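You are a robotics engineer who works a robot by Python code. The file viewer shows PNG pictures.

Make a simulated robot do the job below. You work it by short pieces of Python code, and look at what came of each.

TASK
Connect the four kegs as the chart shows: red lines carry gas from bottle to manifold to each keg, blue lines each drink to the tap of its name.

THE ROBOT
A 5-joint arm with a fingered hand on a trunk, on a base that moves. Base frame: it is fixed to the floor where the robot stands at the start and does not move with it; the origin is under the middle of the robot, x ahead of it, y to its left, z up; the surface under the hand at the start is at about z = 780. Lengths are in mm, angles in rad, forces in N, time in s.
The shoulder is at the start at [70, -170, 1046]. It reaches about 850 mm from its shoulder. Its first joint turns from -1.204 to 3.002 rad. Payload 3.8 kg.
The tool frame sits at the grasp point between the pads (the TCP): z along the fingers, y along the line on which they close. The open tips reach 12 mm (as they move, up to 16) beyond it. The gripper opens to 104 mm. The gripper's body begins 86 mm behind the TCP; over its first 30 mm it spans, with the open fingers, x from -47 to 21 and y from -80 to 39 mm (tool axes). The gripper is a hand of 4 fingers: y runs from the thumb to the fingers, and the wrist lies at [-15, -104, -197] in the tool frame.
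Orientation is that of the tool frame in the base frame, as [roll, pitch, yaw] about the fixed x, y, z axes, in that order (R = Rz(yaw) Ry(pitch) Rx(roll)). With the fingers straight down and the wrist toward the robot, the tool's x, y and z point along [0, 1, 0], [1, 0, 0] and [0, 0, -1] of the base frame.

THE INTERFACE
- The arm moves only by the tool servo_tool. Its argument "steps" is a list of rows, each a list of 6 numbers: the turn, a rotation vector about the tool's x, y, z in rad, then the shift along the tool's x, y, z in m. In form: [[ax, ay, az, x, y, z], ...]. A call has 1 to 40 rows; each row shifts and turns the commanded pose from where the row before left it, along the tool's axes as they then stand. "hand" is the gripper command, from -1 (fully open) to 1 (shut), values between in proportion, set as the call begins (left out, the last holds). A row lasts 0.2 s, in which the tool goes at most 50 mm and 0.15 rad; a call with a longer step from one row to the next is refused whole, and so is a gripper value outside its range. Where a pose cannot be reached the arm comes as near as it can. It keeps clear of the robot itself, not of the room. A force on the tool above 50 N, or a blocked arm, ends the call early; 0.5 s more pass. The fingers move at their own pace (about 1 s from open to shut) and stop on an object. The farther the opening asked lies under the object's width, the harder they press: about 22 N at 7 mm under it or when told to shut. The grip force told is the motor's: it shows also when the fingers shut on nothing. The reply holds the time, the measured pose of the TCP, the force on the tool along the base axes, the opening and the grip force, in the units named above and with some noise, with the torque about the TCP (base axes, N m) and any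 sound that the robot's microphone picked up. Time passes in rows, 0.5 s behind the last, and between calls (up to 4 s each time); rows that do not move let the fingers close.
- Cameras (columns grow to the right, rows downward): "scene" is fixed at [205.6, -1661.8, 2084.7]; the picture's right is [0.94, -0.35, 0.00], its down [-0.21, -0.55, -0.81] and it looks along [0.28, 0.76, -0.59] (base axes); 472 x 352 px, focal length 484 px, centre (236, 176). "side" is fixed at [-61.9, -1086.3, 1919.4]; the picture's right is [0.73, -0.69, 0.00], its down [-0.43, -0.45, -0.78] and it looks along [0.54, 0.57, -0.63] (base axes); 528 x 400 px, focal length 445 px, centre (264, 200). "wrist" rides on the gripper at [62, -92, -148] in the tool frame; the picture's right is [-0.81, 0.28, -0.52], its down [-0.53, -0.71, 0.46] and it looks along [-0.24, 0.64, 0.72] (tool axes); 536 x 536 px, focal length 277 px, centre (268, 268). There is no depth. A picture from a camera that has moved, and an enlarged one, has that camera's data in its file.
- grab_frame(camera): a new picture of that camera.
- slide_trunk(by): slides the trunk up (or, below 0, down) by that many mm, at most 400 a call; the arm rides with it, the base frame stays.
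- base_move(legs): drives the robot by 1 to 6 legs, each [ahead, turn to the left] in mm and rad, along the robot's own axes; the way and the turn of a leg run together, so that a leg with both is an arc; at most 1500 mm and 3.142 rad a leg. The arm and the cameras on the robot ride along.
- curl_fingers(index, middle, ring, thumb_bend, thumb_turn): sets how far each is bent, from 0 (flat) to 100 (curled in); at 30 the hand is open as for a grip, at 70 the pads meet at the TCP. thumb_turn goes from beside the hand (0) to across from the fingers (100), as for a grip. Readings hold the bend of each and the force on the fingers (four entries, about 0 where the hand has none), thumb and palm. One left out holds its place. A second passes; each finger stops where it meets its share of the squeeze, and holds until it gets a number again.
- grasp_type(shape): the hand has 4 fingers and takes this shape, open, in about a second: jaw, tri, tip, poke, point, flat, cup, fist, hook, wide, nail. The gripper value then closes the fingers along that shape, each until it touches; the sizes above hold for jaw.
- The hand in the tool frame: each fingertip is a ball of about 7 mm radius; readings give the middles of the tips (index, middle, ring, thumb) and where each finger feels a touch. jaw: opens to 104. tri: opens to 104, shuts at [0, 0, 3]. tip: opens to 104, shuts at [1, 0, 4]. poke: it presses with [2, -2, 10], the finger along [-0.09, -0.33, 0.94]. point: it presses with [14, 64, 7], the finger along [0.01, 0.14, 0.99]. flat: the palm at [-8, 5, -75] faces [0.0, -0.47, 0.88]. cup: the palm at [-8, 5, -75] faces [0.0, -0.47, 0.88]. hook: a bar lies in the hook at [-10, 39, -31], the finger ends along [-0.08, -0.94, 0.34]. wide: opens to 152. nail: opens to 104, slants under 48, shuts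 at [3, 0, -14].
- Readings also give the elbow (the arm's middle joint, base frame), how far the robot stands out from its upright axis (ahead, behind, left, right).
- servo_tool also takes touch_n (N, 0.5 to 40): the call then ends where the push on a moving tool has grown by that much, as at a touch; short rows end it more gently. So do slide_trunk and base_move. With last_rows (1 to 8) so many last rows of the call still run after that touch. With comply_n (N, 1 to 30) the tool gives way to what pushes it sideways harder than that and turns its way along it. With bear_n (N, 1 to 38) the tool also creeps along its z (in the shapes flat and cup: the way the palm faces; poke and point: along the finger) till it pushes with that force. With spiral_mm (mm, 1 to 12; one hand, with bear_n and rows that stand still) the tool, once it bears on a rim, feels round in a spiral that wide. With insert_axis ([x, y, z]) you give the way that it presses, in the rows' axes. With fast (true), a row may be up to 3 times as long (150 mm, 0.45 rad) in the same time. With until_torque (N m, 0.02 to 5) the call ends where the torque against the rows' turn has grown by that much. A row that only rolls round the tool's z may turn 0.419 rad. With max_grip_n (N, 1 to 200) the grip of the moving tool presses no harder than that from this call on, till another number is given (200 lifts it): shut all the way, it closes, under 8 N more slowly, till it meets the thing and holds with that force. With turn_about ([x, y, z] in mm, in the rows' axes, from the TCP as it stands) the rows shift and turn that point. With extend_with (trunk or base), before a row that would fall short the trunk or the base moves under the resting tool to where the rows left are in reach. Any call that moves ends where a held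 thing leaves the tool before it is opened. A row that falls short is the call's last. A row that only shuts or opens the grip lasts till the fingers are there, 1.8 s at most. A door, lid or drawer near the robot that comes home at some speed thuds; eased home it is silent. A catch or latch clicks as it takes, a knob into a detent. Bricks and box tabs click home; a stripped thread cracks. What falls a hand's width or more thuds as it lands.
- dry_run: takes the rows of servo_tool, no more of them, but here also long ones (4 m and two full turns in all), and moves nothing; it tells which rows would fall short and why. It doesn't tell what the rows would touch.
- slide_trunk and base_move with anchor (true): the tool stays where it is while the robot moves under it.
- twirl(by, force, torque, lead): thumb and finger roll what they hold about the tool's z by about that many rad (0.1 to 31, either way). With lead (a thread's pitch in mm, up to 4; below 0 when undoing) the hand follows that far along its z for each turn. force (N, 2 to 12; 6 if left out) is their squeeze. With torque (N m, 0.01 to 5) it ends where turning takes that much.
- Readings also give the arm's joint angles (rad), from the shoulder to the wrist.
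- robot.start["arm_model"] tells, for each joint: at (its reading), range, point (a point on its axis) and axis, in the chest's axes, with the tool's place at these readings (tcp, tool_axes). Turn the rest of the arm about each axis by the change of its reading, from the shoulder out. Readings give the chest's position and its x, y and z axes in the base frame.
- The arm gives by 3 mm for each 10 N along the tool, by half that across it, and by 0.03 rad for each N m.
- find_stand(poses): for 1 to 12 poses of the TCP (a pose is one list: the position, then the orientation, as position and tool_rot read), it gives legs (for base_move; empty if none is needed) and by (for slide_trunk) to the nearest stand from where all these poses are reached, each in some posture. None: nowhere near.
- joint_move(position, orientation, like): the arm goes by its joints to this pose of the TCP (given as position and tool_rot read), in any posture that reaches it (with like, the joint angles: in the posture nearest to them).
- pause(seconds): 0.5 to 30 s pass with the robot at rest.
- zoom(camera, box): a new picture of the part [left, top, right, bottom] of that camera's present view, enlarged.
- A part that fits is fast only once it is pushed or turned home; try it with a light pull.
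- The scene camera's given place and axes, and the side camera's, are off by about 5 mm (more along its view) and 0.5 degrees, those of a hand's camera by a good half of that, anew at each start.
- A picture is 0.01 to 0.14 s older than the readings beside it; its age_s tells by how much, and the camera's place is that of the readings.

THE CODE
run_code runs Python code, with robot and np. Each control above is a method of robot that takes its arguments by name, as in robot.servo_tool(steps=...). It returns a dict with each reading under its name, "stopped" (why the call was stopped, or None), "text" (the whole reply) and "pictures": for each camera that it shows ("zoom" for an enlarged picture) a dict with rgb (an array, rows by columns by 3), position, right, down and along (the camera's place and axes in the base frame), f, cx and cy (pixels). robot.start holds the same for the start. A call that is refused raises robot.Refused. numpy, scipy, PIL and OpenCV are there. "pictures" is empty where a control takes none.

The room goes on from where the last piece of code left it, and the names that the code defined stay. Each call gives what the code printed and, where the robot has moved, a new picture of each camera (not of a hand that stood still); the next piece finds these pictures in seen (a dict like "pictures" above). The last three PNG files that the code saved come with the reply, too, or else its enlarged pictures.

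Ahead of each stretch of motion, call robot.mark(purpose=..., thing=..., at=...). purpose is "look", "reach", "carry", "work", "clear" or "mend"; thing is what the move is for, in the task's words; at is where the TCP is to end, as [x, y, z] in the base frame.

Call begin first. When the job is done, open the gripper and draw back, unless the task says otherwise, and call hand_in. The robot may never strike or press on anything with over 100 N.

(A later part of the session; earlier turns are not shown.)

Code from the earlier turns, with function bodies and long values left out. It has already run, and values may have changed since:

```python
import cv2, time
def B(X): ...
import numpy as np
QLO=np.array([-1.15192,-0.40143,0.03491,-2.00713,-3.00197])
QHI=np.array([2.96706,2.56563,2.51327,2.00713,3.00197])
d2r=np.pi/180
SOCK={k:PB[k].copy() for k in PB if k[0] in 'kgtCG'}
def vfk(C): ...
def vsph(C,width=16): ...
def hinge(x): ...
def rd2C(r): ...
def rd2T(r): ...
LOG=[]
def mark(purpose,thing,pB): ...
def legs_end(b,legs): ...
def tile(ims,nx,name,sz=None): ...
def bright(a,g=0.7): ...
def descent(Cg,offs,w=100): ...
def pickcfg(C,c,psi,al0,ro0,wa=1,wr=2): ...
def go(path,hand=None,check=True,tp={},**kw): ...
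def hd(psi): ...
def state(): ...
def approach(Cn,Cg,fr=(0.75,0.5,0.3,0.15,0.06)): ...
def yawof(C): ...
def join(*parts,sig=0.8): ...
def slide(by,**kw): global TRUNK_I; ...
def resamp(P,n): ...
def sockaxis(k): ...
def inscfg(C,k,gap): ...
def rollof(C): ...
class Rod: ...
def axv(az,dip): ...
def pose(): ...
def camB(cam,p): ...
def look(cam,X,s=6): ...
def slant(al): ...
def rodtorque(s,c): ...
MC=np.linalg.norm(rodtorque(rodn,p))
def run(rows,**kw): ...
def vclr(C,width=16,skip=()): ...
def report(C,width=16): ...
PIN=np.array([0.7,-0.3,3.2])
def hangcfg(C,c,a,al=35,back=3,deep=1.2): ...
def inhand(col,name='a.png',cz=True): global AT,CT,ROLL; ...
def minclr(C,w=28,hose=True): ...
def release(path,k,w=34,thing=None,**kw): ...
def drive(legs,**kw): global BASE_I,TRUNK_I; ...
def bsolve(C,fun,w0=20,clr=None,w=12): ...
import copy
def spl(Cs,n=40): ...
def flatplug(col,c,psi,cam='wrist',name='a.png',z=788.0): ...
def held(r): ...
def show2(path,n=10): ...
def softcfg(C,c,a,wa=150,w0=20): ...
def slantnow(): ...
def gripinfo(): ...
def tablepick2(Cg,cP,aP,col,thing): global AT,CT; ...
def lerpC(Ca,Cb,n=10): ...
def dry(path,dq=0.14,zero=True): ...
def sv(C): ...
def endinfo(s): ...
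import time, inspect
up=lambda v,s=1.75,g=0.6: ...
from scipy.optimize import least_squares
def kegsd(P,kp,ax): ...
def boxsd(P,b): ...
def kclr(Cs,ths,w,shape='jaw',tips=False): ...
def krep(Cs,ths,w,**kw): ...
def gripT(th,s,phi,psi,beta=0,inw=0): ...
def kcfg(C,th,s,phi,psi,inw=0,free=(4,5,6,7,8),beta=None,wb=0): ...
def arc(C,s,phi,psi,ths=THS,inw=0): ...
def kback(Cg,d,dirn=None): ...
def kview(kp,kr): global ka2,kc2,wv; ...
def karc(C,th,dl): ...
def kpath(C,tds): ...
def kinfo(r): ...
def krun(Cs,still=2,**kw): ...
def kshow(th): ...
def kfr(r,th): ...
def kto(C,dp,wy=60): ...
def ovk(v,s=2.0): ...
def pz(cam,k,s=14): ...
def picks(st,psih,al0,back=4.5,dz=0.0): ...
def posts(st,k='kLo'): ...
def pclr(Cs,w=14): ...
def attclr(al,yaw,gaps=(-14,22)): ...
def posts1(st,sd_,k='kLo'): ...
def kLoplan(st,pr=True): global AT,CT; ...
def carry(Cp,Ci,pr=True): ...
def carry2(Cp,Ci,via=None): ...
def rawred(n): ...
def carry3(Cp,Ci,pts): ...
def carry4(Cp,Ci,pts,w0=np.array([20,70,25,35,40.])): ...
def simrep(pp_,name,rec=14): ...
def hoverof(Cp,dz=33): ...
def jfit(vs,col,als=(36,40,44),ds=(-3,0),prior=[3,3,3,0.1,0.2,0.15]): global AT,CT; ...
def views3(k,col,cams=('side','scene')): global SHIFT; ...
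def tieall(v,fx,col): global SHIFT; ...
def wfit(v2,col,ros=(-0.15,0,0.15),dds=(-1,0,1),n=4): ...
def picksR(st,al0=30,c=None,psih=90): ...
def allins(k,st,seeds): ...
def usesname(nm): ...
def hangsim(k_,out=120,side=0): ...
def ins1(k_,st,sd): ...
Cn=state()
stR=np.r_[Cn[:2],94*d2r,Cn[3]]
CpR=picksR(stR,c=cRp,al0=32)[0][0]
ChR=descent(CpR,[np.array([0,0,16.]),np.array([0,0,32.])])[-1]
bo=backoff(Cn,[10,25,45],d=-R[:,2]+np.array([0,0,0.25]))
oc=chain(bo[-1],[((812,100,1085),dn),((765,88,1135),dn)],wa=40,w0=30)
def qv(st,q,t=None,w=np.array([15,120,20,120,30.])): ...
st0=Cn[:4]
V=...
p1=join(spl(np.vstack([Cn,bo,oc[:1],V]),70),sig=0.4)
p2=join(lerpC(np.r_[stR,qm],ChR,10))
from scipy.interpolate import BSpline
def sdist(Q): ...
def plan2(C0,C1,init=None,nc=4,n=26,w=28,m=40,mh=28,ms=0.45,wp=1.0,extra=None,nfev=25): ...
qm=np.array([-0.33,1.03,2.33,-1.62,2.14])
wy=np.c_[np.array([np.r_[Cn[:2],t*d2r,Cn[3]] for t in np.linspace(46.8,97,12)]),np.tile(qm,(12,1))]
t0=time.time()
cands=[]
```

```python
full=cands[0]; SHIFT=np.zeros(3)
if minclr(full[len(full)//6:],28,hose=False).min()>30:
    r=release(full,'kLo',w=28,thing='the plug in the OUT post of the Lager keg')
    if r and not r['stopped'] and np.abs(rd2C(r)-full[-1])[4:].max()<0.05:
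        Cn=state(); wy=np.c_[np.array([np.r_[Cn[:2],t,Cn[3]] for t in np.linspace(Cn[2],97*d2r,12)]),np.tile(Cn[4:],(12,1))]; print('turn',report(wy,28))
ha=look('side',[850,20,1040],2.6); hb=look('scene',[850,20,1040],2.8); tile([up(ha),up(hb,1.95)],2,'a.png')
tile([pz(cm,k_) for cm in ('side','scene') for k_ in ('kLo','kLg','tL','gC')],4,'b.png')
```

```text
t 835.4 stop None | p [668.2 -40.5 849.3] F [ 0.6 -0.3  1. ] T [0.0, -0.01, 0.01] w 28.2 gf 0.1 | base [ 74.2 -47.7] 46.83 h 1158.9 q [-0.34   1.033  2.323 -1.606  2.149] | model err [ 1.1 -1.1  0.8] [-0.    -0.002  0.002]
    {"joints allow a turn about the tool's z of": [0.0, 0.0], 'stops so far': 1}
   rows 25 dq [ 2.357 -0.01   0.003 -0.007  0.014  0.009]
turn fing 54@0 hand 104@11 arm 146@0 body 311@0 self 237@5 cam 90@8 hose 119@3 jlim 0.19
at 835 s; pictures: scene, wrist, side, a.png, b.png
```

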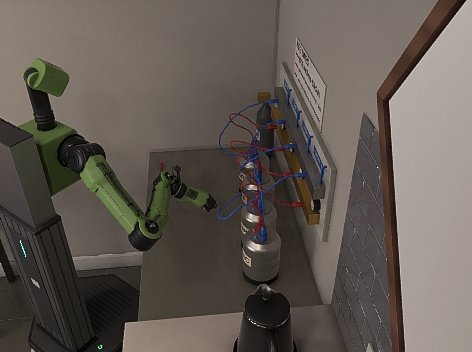

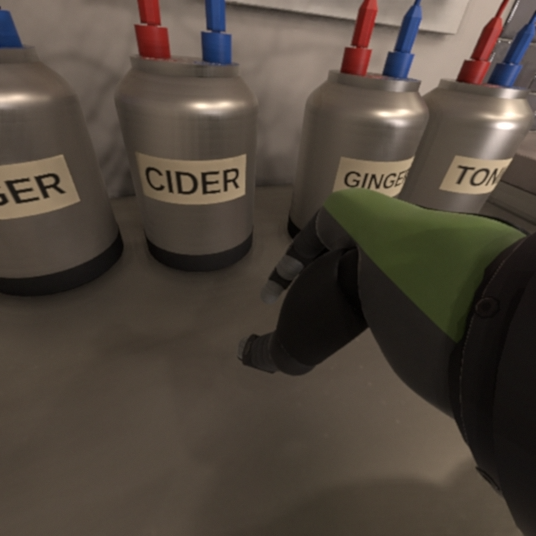

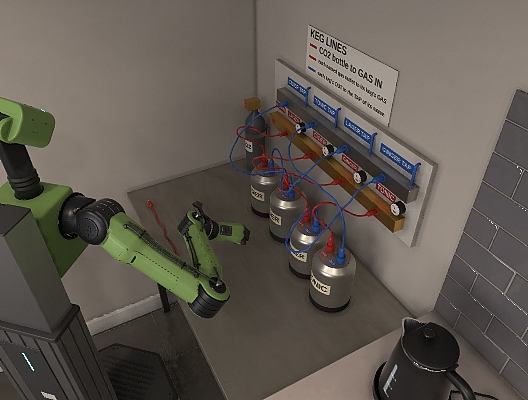

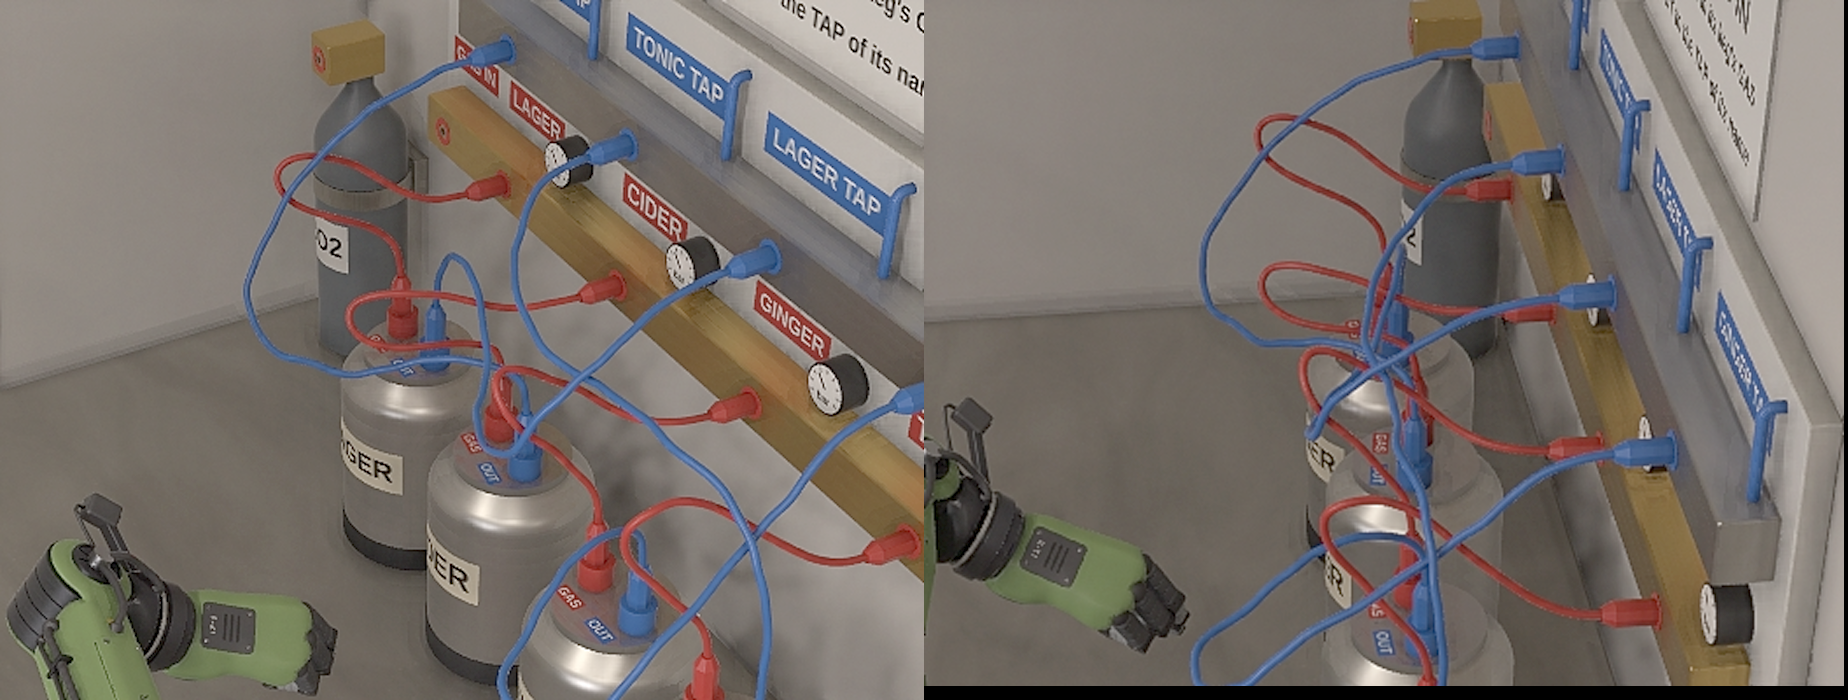

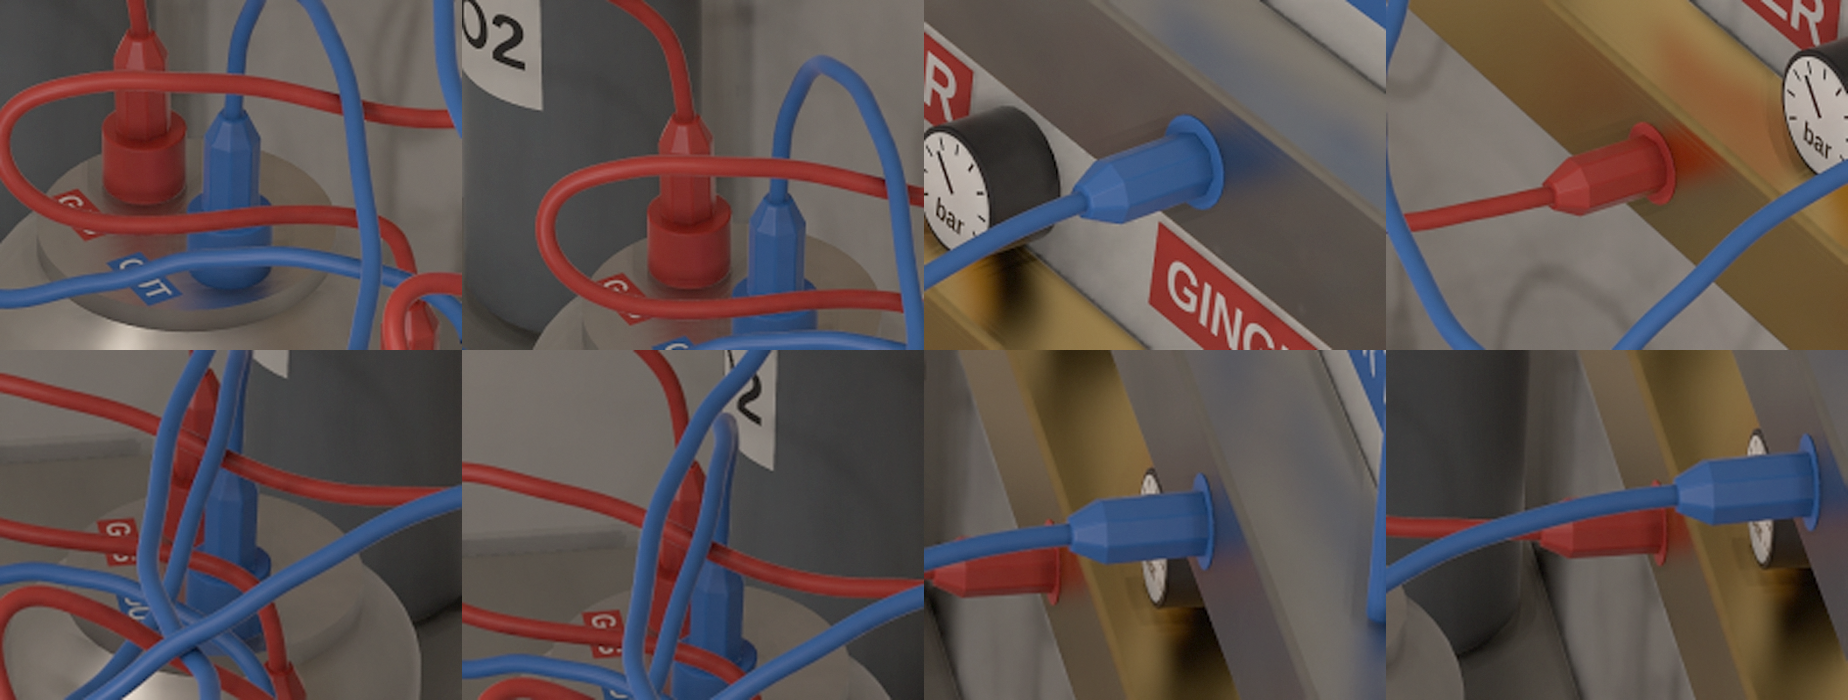

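```python
tile([cv2.resize(bright(look('wrist',SOCK[k_]+[0,0,6],10)['rgb']),(460,460)) for k_ in ('kCg','kCo','kGg','kGo','kTg','kTo')],3,'a.png')
cR,aR=flatplug('r',np.array([463,364,788.]),90,cam='side',name='b.png'); cR2,aR2=flatplug('r',np.array([463,364,788.]),90,cam='scene',name='c.png')
```

```text
flat plug [463.7 364.3 788. ] heading 90.5 raw [463.4 362.3 789.6] [-0.02  1.    0.04]
flat plug [463.2 364.2 788. ] heading 91.8 raw [463.3 362.  789.5] [-0.03  1.    0.03]
at 835 s; pictures: a.png, b.png, c.png
```

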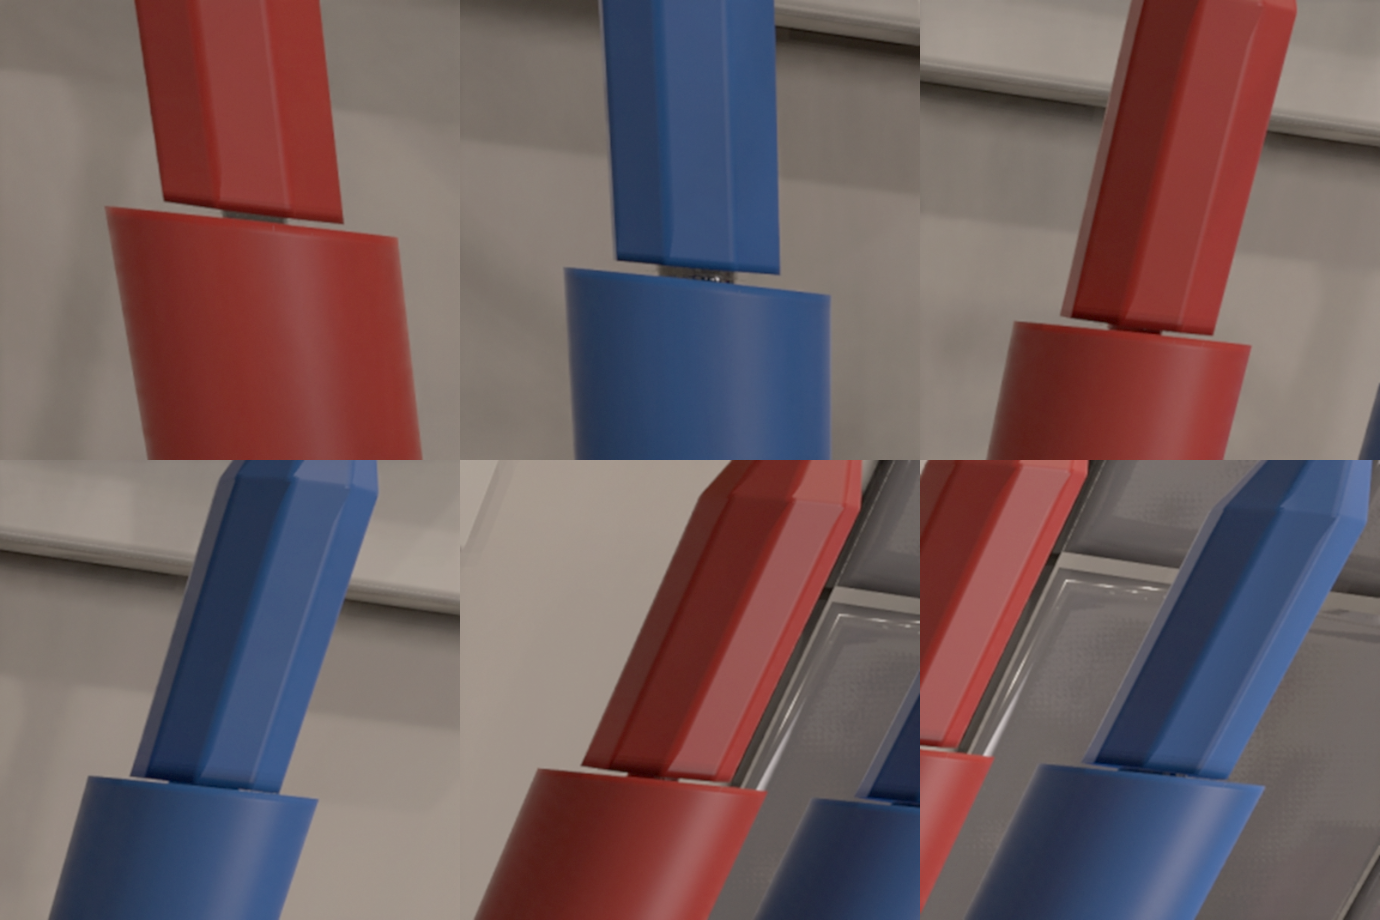

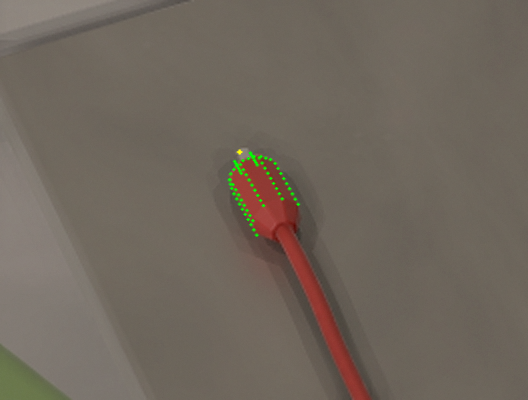

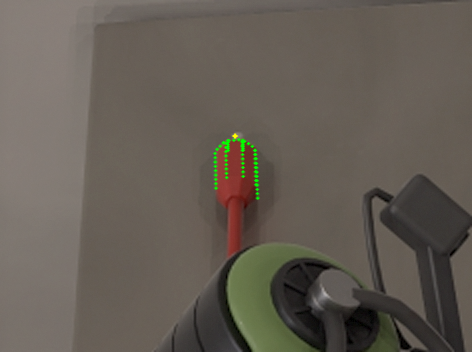

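```python
for i,r_ in enumerate(LOG):
    if r_.get('heard'):
        p,R=rd2T(r_); kk=min(SOCK,key=lambda s:np.linalg.norm(SOCK[s]-p)); print(i,r_['time_s'],r_['heard'],kk if np.linalg.norm(SOCK[kk]-p)<60 else p.round(),B(r_['ft_force']).round(1))
print()
for i,r_ in enumerate(LOG):
    p,R=rd2T(r_)
    for kk in ('kTg','kCo','kCg'):
        if np.linalg.norm(SOCK[kk]-p)<45 and r_['time_s']<760 and r_['gripper_force']>3: print(i,r_['time_s'],kk,(p+R@PIN)[2].round(1),B(r_['ft_force']).round(1),r_.get('heard'),r_['fingertips'][0][0],r_['fingertips'][3][0])
print(camB('wrist',robot.grab_frame(camera='wrist')['pictures']['wrist'])['position'])
```

```text
14 62.7 snap gG [-16.4  -0.6  -2.3]
35 109.5 snap kGg [-0.5  4.  11.2]
45 147.2 thud, thud [ 835. -318. 1390.] [ 0.8 -0.1 -0.5]
73 225.5 snap gT [-14.6  -3.3   0.1]
81 261.1 snap kTg [-1.5  3.1 12.7]
102 317.3 snap gL [-11.2  -2.9   0.2]
116 350.0 snap kLg [ 3.2  5.7 12.1]
125 375.1 snap gC [-11.5  -5.4   1.5]
147 417.3 snap kCg [-0.3  3.2 14.8]
159 447.7 snap tC [-13.7  -4.2  -5.7]
172 484.2 snap kCo [1.8 5.1 9.7]
185 528.0 snap tG [-13.3  -3.2  -2.5]
199 566.9 snap kGo [0.1 2.2 9.1]
218 653.3 snap tT [-14.4  -3.1  -4.1]
231 689.9 snap kTo [ 2.4  3.2 13.4]
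253 751.6 snap tL [-15.3  -2.4  -5.2]
284 827.6 snap kLo [ 0.4  5.1 10.3]

80 258.8 kTg 1016.6 [-1.   1.5  3.8] None 0.8 -0.8
81 261.1 kTg 1005.1 [-1.5  3.1 12.7] snap 0.8 -1.6
82 262.9 kTg 1011.2 [  0.4   0.5 -10.2] None 0.8 1.2
134 399.5 kCg 1017.6 [-1.1  1.1  3.7] None 0.7 -1.3
135 401.4 kCg 1014.3 [-5.  -2.5  9.4] None 0.7 -1.5
136 403.6 kCg 1010.6 [-2.7 -0.4  7. ] None 0.7 -4.5
137 406.0 kCg 1008.3 [-0.3  1.7  4.1] None 0.7 -4.9
138 406.8 kCg 1008.8 [-3.9  2.2 12.1] None 0.7 -5.7
139 407.5 kCg 1006.2 [-0.9  3.9 15.2] None 1.8 -6.8
140 408.3 kCg 1004.7 [-2.   4.2 19.9] None 1.8 -7.8
141 409.0 kCg 1003.6 [-2.9  4.4 19.7] None 1.8 -7.8
142 410.1 kCg 1005.5 [-1.9  3.7  5.6] None 1.8 -5.5
145 415.0 kCg 1008.3 [ 1.3 -0.7  1.5] None -0.4 0.0
146 416.3 kCg 1005.4 [-0.1  1.4 13.3] None -0.4 -3.5
147 417.3 kCg 1003.1 [-0.3  3.2 14.8] snap 0.1 -1.4
148 418.8 kCg 1005.4 [ 0.7  5.2 -0.8] None 0.1 2.2
149 419.8 kCg 1006.9 [ 2.4  2.6 -5.4] None 0.1 2.2
169 477.1 kCo 1023.8 [-0.4 -0.1 -0.4] None 1.6 0.0
170 480.8 kCo 1017.7 [0.7 1.5 2.4] None 4.0 0.0
171 483.2 kCo 1009.2 [-2.1  2.8 11.3] None 1.1 -5.1
172 484.2 kCo 1005.4 [1.8 5.1 9.7] snap 1.1 -4.3
173 485.8 kCo 1007.1 [ 0.6  0.6 -3.3] None 2.4 -3.6
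235 698.4 kTg 1011.6 [ 0.6  0.5 -0.4] None 1.0 0.1
236 700.3 kTg 1006.8 [-0.6  2.4 11.9] None 2.1 -1.8
237 701.7 kTg 1009.4 [-1.7  0.6  0.4] None 2.1 0.1
238 702.6 kTg 1008.9 [-0.9  1.4 -0.4] None 2.1 0.8
[560.31870917   8.70293503 987.72961688]
at 835 s; pictures: none, as the robot has not moved
```

```python
cR=np.array([463.4,364.2,788.]); aR=hd(90.8*d2r); cRp=cR-3*aR+[0,0,1.]
Cn=state(); mark('reach','the last red line',cR+[0,0,32])
wy=np.c_[np.array([np.r_[Cn[:2],t,Cn[3]] for t in np.linspace(Cn[2],98*d2r,12)]),np.tile(Cn[4:],(12,1))]
if minclr(wy,28).min()>35:
    r=drive([[0,94*d2r-Cn[2]]]); Cn=state()
    CpR,al,ro,e,ey=pickcfg(np.r_[Cn[:4],CpR[4:]],cRp,90.8*d2r,32,0); print(CpR[4:].round(2),al,ro,e)
    ChR=descent(CpR,[np.array([0,0,16.]),np.array([0,0,32.])])[-1]; p2=join(lerpC(Cn,ChR,8)); print(report(p2,28),np.abs(ChR-Cn).max())
    if not r['stopped'] and minclr(p2,28).min()>22 and np.abs(ChR-Cn).max()<0.5:
        r=go(p2); c1,a1=flatplug('r',cR,90.8)
```

```text
t 838.0 stop None | p [476.8 389.2 848.8] F [-0.2  0.5 -0.1] T [0.0, 0.0, -0.01] w 28.2 gf 0.1 | base [ 74.4 -47.6] 93.52 h 1158.9 q [-0.337  1.035  2.323 -1.607  2.145] | model err [ 1.3 -1.2 -1. ] [-0.002 -0.    -0.   ]
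    {'stops so far': 1}
[-0.37  0.87  2.28 -1.63  2.26] 30.53653635059692 0.8770079440139061 0.005545348046845852
fing 32@7 hand 86@7 arm 115@7 body 340@0 self 224@7 cam 90@7 hose 159@0 jlim 0.16 0.12950554084707622
t 839.2 stop None | p [463.1 358.3 822.6] F [-0.2  0.5  0.5] T [-0.02, 0.03, 0.01] w 28.2 gf 0.0 | base [ 74.2 -47.3] 93.45 h 1158.9 q [-0.347  0.915  2.353 -1.731  2.269] | model err [ 0.6 -0.9 -1. ] [-0.002  0.001 -0.   ]
    {"joints allow a turn about the tool's z of": [0.0, 0.0], 'stops so far': 1}
   rows 4 miss [-0.6 -0.7 -0.8] [0.03 0.17 0.03] dq [ 0.786 -0.006  0.002  0.001  0.005  0.006]
flat plug [461.5 363.8 788. ] heading 90.0 raw [462. 364. 787.] [ 0.01  1.   -0.03]
at 839 s; pictures: scene, wrist, side, a.png
```

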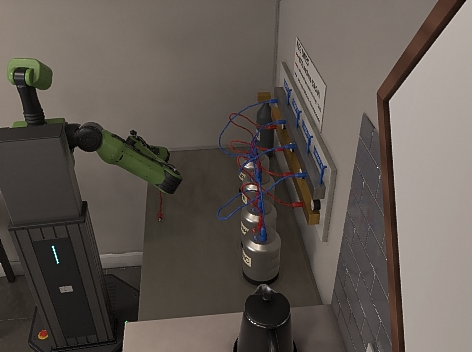

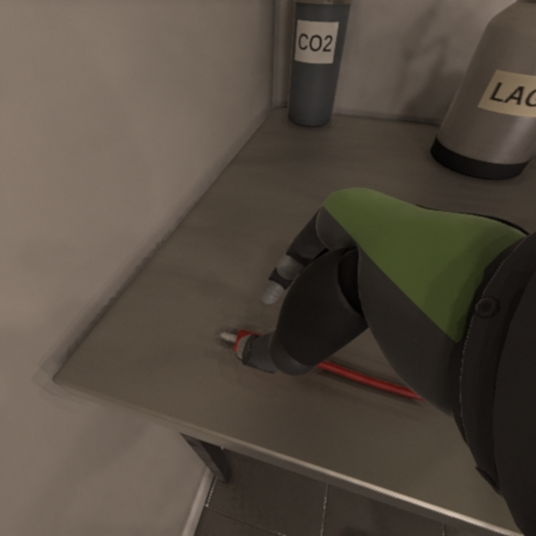

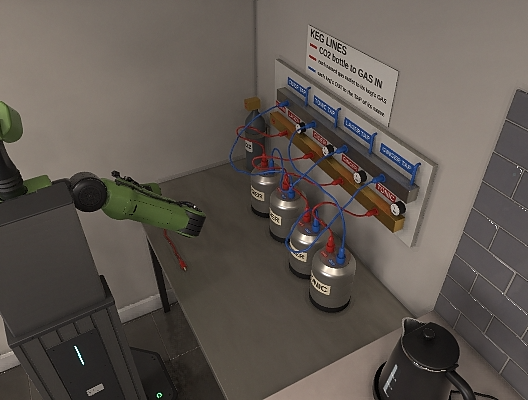

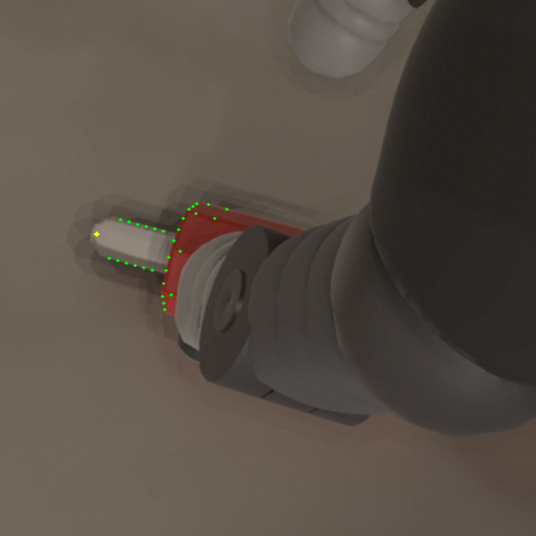

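```python
cR=np.array([461.9,363.9,787.8]); aR=hd(90.3*d2r); Cn=state()
CpR,al,ro,e,ey=pickcfg(np.r_[Cn[:4],CpR[4:]],cR-4.5*aR+[0,0,0.3],90.3*d2r,32,0); print(CpR[4:].round(2),al,ro,e)
path=join(approach(Cn,CpR,fr=(0.7,0.4,0.15)),sig=0.3); print(dry(path),np.abs(path[:,4:]-Cn[4:]).max())
if np.abs(path[:,4:]-Cn[4:]).max()<0.4 and minclr(path,28).min()>-2:
    r=tablepick2(CpR,cR,aR,'r','the last red line')
print(MC)
```

```text
[-0.37  0.86  2.28 -1.64  2.25] 30.188182169677948 1.1072232098800632 0.0070233749641644685
ok 3 0.08954508924550653
fing -0@7 hand 54@7 arm 105@7 body 340@0 self 217@7 cam 90@0 hose 189@0 jlim 0.16
t 840.5 stop None | p [461.6 357.2 792.4] F [1.8 0.7 3.7] T [-0.05, -0.14, 0.02] w 28.6 gf 0.1 | base [ 74.  -47.9] 93.46 h 1159.0 q [-0.372  0.869  2.285 -1.639  2.257] | model err [ 0.4 -0.3 -0.5] [ 0.    -0.001 -0.001]
    {'touch': [[-4.9, 23.6, 10.1], None, None, None], "joints allow a turn about the tool's z of": [0.0, 0.0], 'stops so far': 1}
   rows 5 miss [-0.6 -0.   1.9] [ 0.24 -0.14  0.1 ] dq [ 0.882 -0.004  0.006  0.005  0.002  0.005]
rel [-0.4 -4.4  1.9] psi 91 al 30 ro 1
t 841.2 stop None | p [462.  357.  792.6] F [ 1.3 -0.4  4.7] T [0.0, -0.05, -0.03] w 13.2 gf 0.1 | base [ 73.9 -47.8] 93.45 h 1158.9 q [-0.374  0.871  2.285 -1.639  2.257] | model err [ 0.3 -0.  -0. ] [ 0.    -0.001 -0.002]
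    {'mean force': [1.38, -0.43, 4.11], 'touch': [[-3.3, 16.5, 11.1], None, None, [-3.5, -13.9, 9.6]], "joints allow a turn about the tool's z of": [0.0, 0.0], 'stops so far': 1}
in hand [ 4.8 -0.1  4.4] slant 31.8 yaw 2.8 roll -1 score 0.94 pinch mid 1.2
[3.8 1.6 7.1] pinch beyond axis -1.7 back 4.8
[3.9, 0.1, 0.0, 0.0, 2.1, 0.0] [0.6, 16.3, 3.8] [0.2, -13.9, 2.5]
0.04393534331234979
at 841 s; pictures: scene, wrist, side, a.png
```

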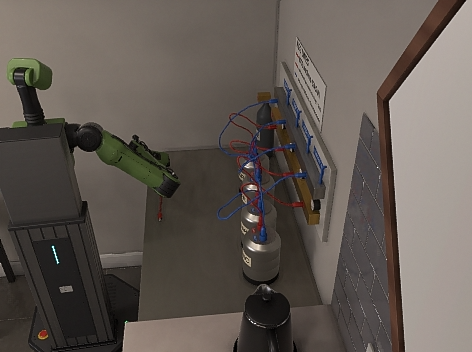

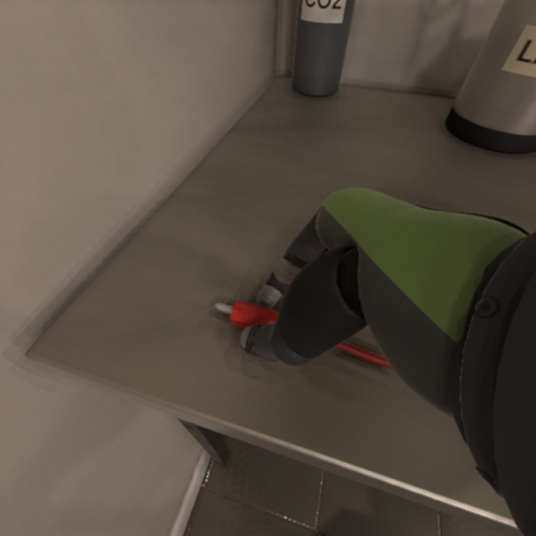

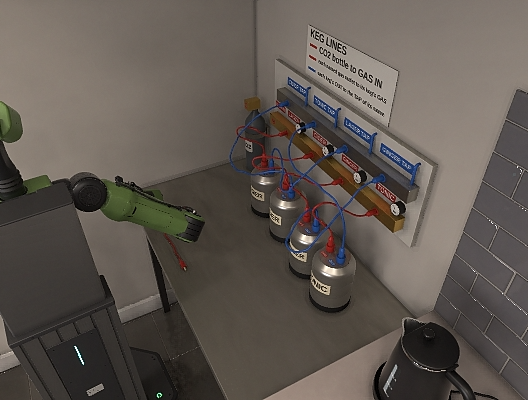

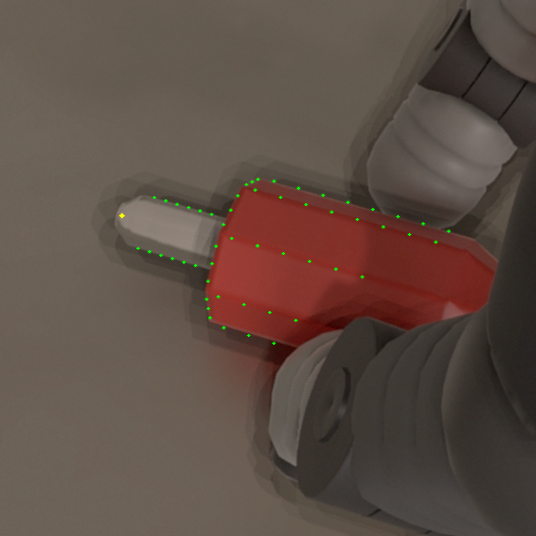

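```python
r=run([[0.]*6]*2); GRIP_I=len(LOG)-1; print(r['finger forces'],r['fingertips'][0],r['fingertips'][3])
inhand('r'); gripinfo()
```

```text
t 842.1 stop None | p [461.9 357.1 792.3] F [ 1.9 -0.2  4.1] T [0.01, -0.09, 0.03] w 9.9 gf 21.9 | base [ 74.  -47.8] 93.46 h 1158.9 q [-0.374  0.869  2.285 -1.639  2.257] | model err [0.5 0.3 0.1] [ 0.    -0.001 -0.001]
    {'mean force': [1.27, -0.4, 4.53], 'touch': [[-0.1, 11.3, 5.5], None, None, [0.2, -6.0, 2.6]], "joints allow a turn about the tool's z of": [0.0, 0.0], 'stops so far': 1}
[24.7, 0.0, 0.0, 0.1, 20.7, 0.0] [-1.0, 13.4, 3.9] [0.4, -9.8, 2.5]
in hand [4.9 0.  2.7] slant 33.4 yaw 2.7 roll 5 score 0.91 pinch mid 2.2
[3.3 2.5 6.8] pinch beyond axis -1.5 back 4.3
at 842 s; pictures: scene, wrist, side, a.png
```

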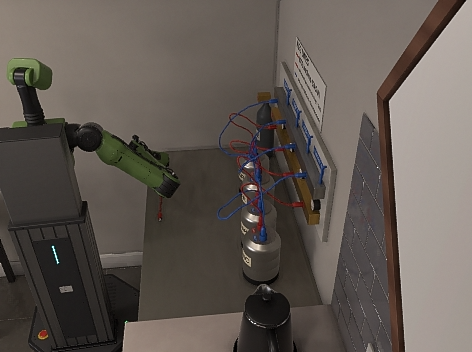

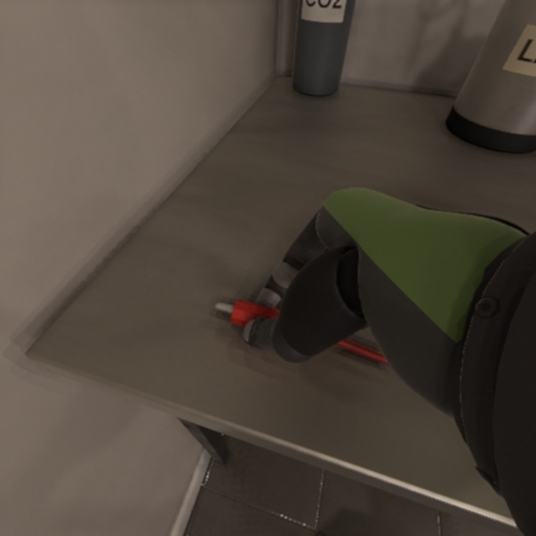

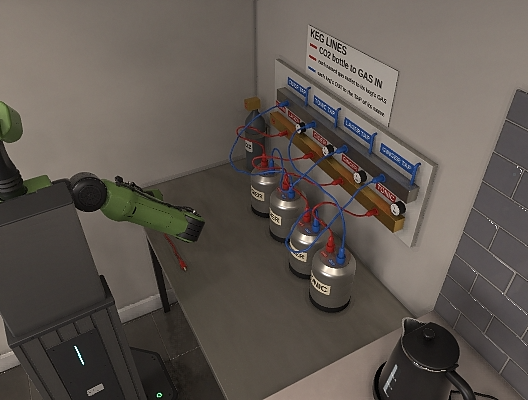

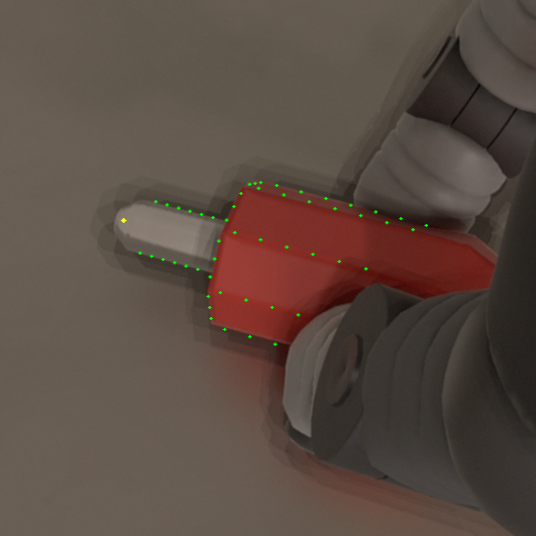

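```python
CT_r,AT_r=np.array([3.8,1.6,5.8]),slant(31); t0=time.time()
def hangs(st,c,a,al=30):
    C,e=hangcfg(np.r_[st,0.4,0.4,1.5,-1.0,-0.6],np.array(c,float),a,al=al,back=4.5,deep=0.5)
    if e>0.05 or (C[4:]<QLO+0.1).any() or (C[4:]>QHI-0.1).any() or C[6]<0.35: return None
    c_=vclr(C,28); return C,min(c_['hand'].min(),c_['arm'].min()),c_['self'].min(),c_['fing'].min()
for xy in ((95,119),(115,119)):
  for th in (56,60):
    for hh in (1300,1350,1400):
        st=np.r_[xy,th*d2r,hh]; s='%s %d %d'%(xy,th,hh)
        for sl in (14,23,32):
            AT=slant(sl); CT=PIN+4*AT; g=ins1('GASIN',st,[0.9,0.8,0.6,-1.5,2.3]); c2=ins1('CO2',st,[1.1,0.58,0.75,-1.6,2.4])
            s+=' |%-15s %-15s'%tuple(('r%.0f h%.0f q3%.1f'%(rollof(x[0]),x[3] if x is g else x[2],x[0][6]) if x else '.') for x in (g,c2))
        for c,a in (((727,253,806),axv(180,62)),((790,255,790+10),axv(180,80))):
            x=hangs(st,c,a); s+=' | '+('y%.0f c%.0f s%.0f f%.0f'%(yawof(x[0]),x[1],x[2],x[3]) if x else '.')
        print(s)
CT,AT=CT_r.copy(),AT_r.copy(); print(time.time()-t0)
```

```text
(95, 119) 56 1300 |.               .               |r30 h22 q30.6   r41 h56 q30.5   |r29 h22 q30.9   r43 h61 q30.8   | y-31 c74 s173 f16 | y-11 c60 s187 f15
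(95, 119) 56 1350 |.               .               |r28 h24 q30.6   r40 h54 q30.4   |r27 h22 q30.8   r42 h59 q30.7   | y-27 c76 s168 f16 | y-10 c60 s177 f15
(95, 119) 56 1400 |.               .               |r28 h25 q30.4   .               |r27 h23 q30.7   r42 h59 q30.6   | y-24 c78 s162 f17 | y-9 c60 s168 f15
(95, 119) 60 1300 |.               .               |r26 h27 q30.7   r38 h47 q30.6   |r24 h25 q30.9   r40 h49 q30.8   | y-35 c72 s182 f15 | y-7 c60 s203 f15
(95, 119) 60 1350 |.               .               |r25 h29 q30.6   r37 h43 q30.5   |r23 h26 q30.8   r39 h46 q30.8   | y-30 c75 s177 f16 | y-6 c60 s190 f16
(95, 119) 60 1400 |.               .               |r25 h30 q30.5   .               |r23 h26 q30.7   r39 h46 q30.7   | y-25 c77 s171 f17 | y-6 c60 s177 f16
(115, 119) 56 1300 |.               .               |.               r38 h54 q30.7   |r26 h23 q31.0   r42 h60 q31.0   | y-29 c75 s172 f16 | y-9 c60 s188 f15
(115, 119) 56 1350 |r28 h29 q30.4   .               |r25 h27 q30.8   r37 h51 q30.7   |r25 h24 q31.0   r41 h58 q30.9   | y-25 c77 s167 f17 | y-7 c60 s178 f15
(115, 119) 56 1400 |.               .               |r24 h27 q30.7   r37 h49 q30.5   |r25 h24 q30.9   r41 h58 q30.8   | y-22 c79 s161 f17 | y-7 c60 s167 f15
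(115, 119) 60 1300 |.               r36 h42 q30.4   |.               r36 h43 q30.8   |.               r38 h47 q31.0   | y-33 c73 s182 f15 | y-4 c59 s205 f16
(115, 119) 60 1350 |r24 h32 q30.5   .               |r21 h32 q30.8   r34 h38 q30.7   |r21 h28 q31.0   r37 h44 q30.9   | y-27 c76 s177 f16 | y-3 c59 s191 f16
(115, 119) 60 1400 |.               .               |r20 h33 q30.7   r34 h37 q30.6   |r21 h28 q30.9   r37 h44 q30.8   | y-23 c78 s171 f17 | y-4 c59 s177 f16
5.405821084976196
at 842 s; pictures: none, as the robot has not moved
```

```python
k='GASIN'; Cn=state(); legs=[[175,-35.5*d2r]]; wyb=legs_end(Cn,legs); stG=np.r_[wyb[-1],1350]; print(stG[:2].round(),stG[2]/d2r)
CiG,e=inscfg(np.r_[stG,0.9,0.8,0.6,-1.5,2.3],k,14); print(CiG[4:].round(2),e)
def plugat(C): p,R=[x[0] for x in vfk(C)[:2]]; return (p+R@CT).round(),(R@AT).round(2),R[:,1].round(2)
for q in ([-0.2,0.85,2.33,-1.65,2.27],[-0.1,0.85,2.3,-1.65,2.27],[0,0.85,2.2,-1.65,2.3],[-0.1,0.8,2.3,-1.8,2.5],[-0.1,0.75,2.3,-1.6,2.5],[0.1,0.75,2.0,-1.65,2.4]):
    Cs=np.array([np.r_[Cn[:4],q],np.r_[Cn[:3],1350,q]]+[np.r_[b,1350,q] for b in wyb]); print(q,*plugat(Cs[0]),'| end',*plugat(Cs[-1])[:2],report(Cs,12))
```

```text
[117. 119.] 57.96600652249088
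[ 0.73  0.73  1.18 -1.84  2.37] 0.0005293535545125952
[-0.2, 0.85, 2.33, -1.65, 2.27] [444. 420. 855.] [-0.02  0.98  0.19] [ 1.    0.03 -0.06] | end [ 690.  286. 1047.] [0.56 0.81 0.19] fing 67@0 hand 104@0 arm 95@0 body 207@14 self 217@3 cam 90@7 hose 75@14 jlim 0.18
[-0.1, 0.85, 2.3, -1.65, 2.27] [451. 449. 887.] [0.01 0.96 0.27] [ 1.    0.01 -0.06] | end [ 712.  305. 1078.] [0.56 0.78 0.27] fing 45@0 hand 98@0 arm 95@0 body 207@14 self 216@3 cam 90@5 hose 78@14 jlim 0.21
[0, 0.85, 2.2, -1.65, 2.3] [480. 475. 903.] [0.1  0.94 0.32] [ 0.99 -0.08 -0.08] | end [ 751.  309. 1095.] [0.63 0.71 0.32] fing 18@0 hand 77@0 arm 97@0 body 207@14 self 216@5 cam 90@6 hose 66@14 jlim 0.31
[-0.1, 0.8, 2.3, -1.8, 2.5] [463. 425. 869.] [0.29 0.92 0.27] [ 0.95 -0.24 -0.21] | end [ 708.  278. 1061.] [0.77 0.58 0.27] fing 66@0 hand 105@0 arm 83@0 body 207@14 self 211@3 cam 90@4 hose 59@14 jlim 0.21
[-0.1, 0.75, 2.3, -1.6, 2.5] [426. 456. 877.] [0.19 0.9  0.38] [ 0.95 -0.08 -0.3 ] | end [ 696.  325. 1069.] [0.68 0.62 0.38] fing 37@0 hand 99@0 arm 72@0 body 207@14 self 204@3 cam 90@5 hose 97@14 jlim 0.21
[0.1, 0.75, 2.0, -1.65, 2.4] [508. 496. 866.] [0.33 0.9  0.3 ] [ 0.94 -0.27 -0.23] | end [ 786.  310. 1058.] [0.79 0.54 0.3 ] fing -5@0 hand 43@0 arm 78@0 body 207@14 self 205@9 cam 90@6 hose 53@14 jlim 0.36
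at 842 s; pictures: none, as the robot has not moved
```

```python
q0_=Cn[4:]; P1=lerpC(Cn,np.r_[Cn[:3],1350,q0_],8); P2=np.array([np.r_[b,1350,q0_] for b in wyb]); print(report(P2,12),plugat(P2[-1]))
pre=softcfg(CiG,SOCK[k]+[-95,8,8],np.array([1.,0,0]),wa=80); print(plugat(pre))
P3,cst=plan2(P2[-1],pre,w=12,mh=35); P3=join(np.vstack([P3,CiG]),sig=0.5); show2(P3,8); print(report(P3,12),'sv %.2f'%min(sv(C) for C in P3[::2]))
vs_=[look(cm,[463,170,788],3) for cm in ('side','scene')]
H1=resamp(np.array([[462,343,788],[463,250,784],[466,170,784],[462,80,784],[463,8,788.]]),26); rd=Rod(H1,337); p,R=pose(); rd.rest(p+R@CT,R@AT,None,n=10)
allp=np.vstack([P1,P2,P3]); 
def rodrun(rd,Cs,rec=12,step=4):
    rd=copy.deepcopy(rd); P,Rs=vfk(Cs)[:2]; L=np.r_[0,np.cumsum(np.linalg.norm(np.diff(P,axis=0),axis=1)+100*np.linalg.norm(np.diff(Rs@AT,axis=0),axis=1))]; n=int(L[-1]/step)+2
    Cf=np.array([np.interp(np.linspace(0,L[-1],n),L,Cs[:,j]) for j in range(9)]).T; p,R,Ph,rh=vsph(Cf,12)[:4]
    for i in range(n):
        rd.step(p[i]+R[i]@CT,R[i]@AT,np.c_[Ph[i],rh])
        if i in np.linspace(0,n-1,rec).round().astype(int): print((p[i]+R[i]@CT).round(),'tq',(R[i].T@rodtorque(rd,p[i]+R[i]@PIN)/MC).round(2),endinfo(rd))
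    return rd
rd2=rodrun(rd,allp); rd2.rest(SOCK[k]-13.3*sockaxis(k),sockaxis(k),None,n=60); print(endinfo(rd2))
```

```text
fing 129@12 hand 145@0 arm 210@0 body 207@12 self 218@1 cam 90@4 hose 49@12 jlim 0.23 (array([672., 228., 980.]), array([ 0.57,  0.82, -0.01]), array([ 0.82, -0.57, -0.02]))
(array([ 871.,  262., 1090.]), array([0.98, 0.09, 0.2 ]), array([ 0.15, -0.93, -0.32]))
[672. 228. 980.] [ 0.57  0.82 -0.01] [-0.37  0.87  2.28 -1.64  2.26] y [ 0.82 -0.57 -0.02] clr 64
[708. 246. 997.] [0.68 0.73 0.07] [-0.23  0.82  2.2  -1.68  2.3 ] y [ 0.73 -0.68 -0.06] clr 53
[ 749.  267. 1019.] [0.79 0.59 0.16] [-0.05  0.77  2.09 -1.74  2.36] y [ 0.61 -0.78 -0.14] clr 50
[ 786.  278. 1040.] [0.87 0.46 0.2 ] [ 0.11  0.75  1.97 -1.78  2.41] y [ 0.49 -0.85 -0.2 ] clr 50
[ 830.  285. 1067.] [0.94 0.28 0.22] [ 0.3   0.73  1.8  -1.83  2.47] y [ 0.33 -0.9  -0.29] clr 52
[ 865.  271. 1085.] [0.97 0.13 0.2 ] [ 0.43  0.74  1.65 -1.87  2.51] y [ 0.19 -0.93 -0.32] clr 43
[ 900.  257. 1088.] [0.99 0.04 0.12] [ 0.57  0.74  1.43 -1.87  2.45] y [ 0.08 -0.94 -0.33] clr 39
[ 923.  254. 1084.] [ 1. -0. -0.] [ 0.73  0.73  1.18 -1.84  2.37] y [-0.   -0.94 -0.34] clr 38
fing 38@39 hand 76@39 arm 135@39 body 207@0 self 204@20 cam 90@28 hose 23@31 jlim 0.13 sv 0.29
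[464. 363. 788.] tq [0.   0.06 0.  ] free end [463. -17. 788.] heading -91 dip -4
[464. 363. 872.] tq [0.   0.22 0.  ] free end [464.  -4. 789.] heading -90 dip 0
[464. 363. 952.] tq [0.01 0.28 0.  ] free end [464.  24. 792.] heading -90 dip 17
[506. 349. 980.] tq [0.   0.28 0.  ] free end [465.  30. 794.] heading -99 dip 23
[567. 318. 980.] tq [0.   0.28 0.  ] free end [465.  15. 794.] heading -111 dip 23
[623. 279. 980.] tq [0.   0.28 0.  ] free end [463.   1. 794.] heading -124 dip 23
[668. 233. 980.] tq [0.   0.28 0.01] free end [460. -10. 794.] heading -136 dip 23
[ 717.  252. 1002.] tq [ 0.02  0.29 -0.02] free end [501.  29. 795.] heading -134 dip 27
[ 767.  274. 1029.] tq [ 0.04  0.29 -0.06] free end [546.  85. 797.] heading -134 dip 31
[ 819.  285. 1060.] tq [ 0.06  0.29 -0.1 ] free end [595. 146. 800.] heading -139 dip 41
[ 867.  269. 1086.] tq [ 0.07  0.31 -0.11] free end [645. 197. 804.] heading -151 dip 53
[ 923.  254. 1084.] tq [ 0.08  0.37 -0.13] free end [699. 226. 805.] heading -164 dip 60
free end [728. 234. 806.] heading -168 dip 62
at 842 s; pictures: 2554_zoom.png, 2555_zoom.png
```

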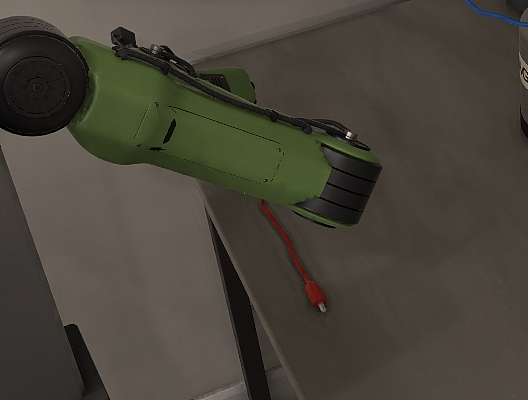

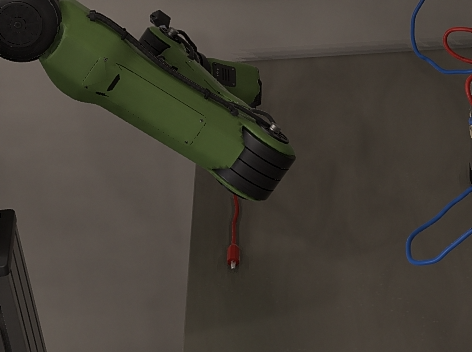

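```python
mark('carry','the last red line to the manifold GAS IN',vfk(CiG)[0][0])
r=slide(1350-Cn[3])
if held(r):
    inhand('r',name='a0.png'); Cn=state(); wyb=legs_end(Cn,legs); P2=np.array([np.r_[b,Cn[3:]] for b in wyb]); print(report(P2,12),wyb[-1])
    if minclr(P2,12).min()>35 and slantnow()>12:
        r=drive(legs); inhand('r',name='a.png'); gripinfo()
```

```text
t 844.8 stop None | p [462.  357.6 981.2] F [ 0.8 -0.7 -0.2] T [0.01, 0.06, 0.01] w 11.0 gf 10.1 | base [ 75.7 -47.8] 93.46 h 1348.0 q [-0.37   0.866  2.286 -1.646  2.258] | model err [-0.9  0.7 -0.6] [ 0.001 -0.001  0.002]
    {'touch': [[0.6, 9.9, 4.0], None, None, [0.6, -6.0, 4.0]], 'stops so far': 1}
in hand [4.1 1.9 6.3] slant 28.9 yaw 1.6 roll 4 score 0.92 pinch mid 1.9
fing 129@12 hand 144@0 arm 209@0 body 206@12 self 217@5 cam 90@9 hose 50@12 jlim 0.23 [117.50161212 119.38944993   1.01166694]
t 847.7 stop None | p [668.3 218.1 982.6] F [-0.2 -0.5  0.2] T [0.0, -0.02, -0.02] w 11.0 gf 9.9 | base [117.9 117.4] 57.53 h 1348.0 q [-0.372  0.869  2.288 -1.644  2.26 ] | model err [-0.5  0.   0.1] [-0.    -0.002 -0.001]
    {'touch': [[0.0, 10.1, 4.2], None, None, [-0.1, -6.5, 2.9]], 'stops so far': 1}
in hand [4.4 2.  6.2] slant 28.1 yaw 0.5 roll 3 score 0.93 pinch mid 1.8
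[4.4 2.1 6.3] pinch beyond axis -1.0 back 4.7
at 848 s; pictures: scene, wrist, side, a0.png, a.png
```

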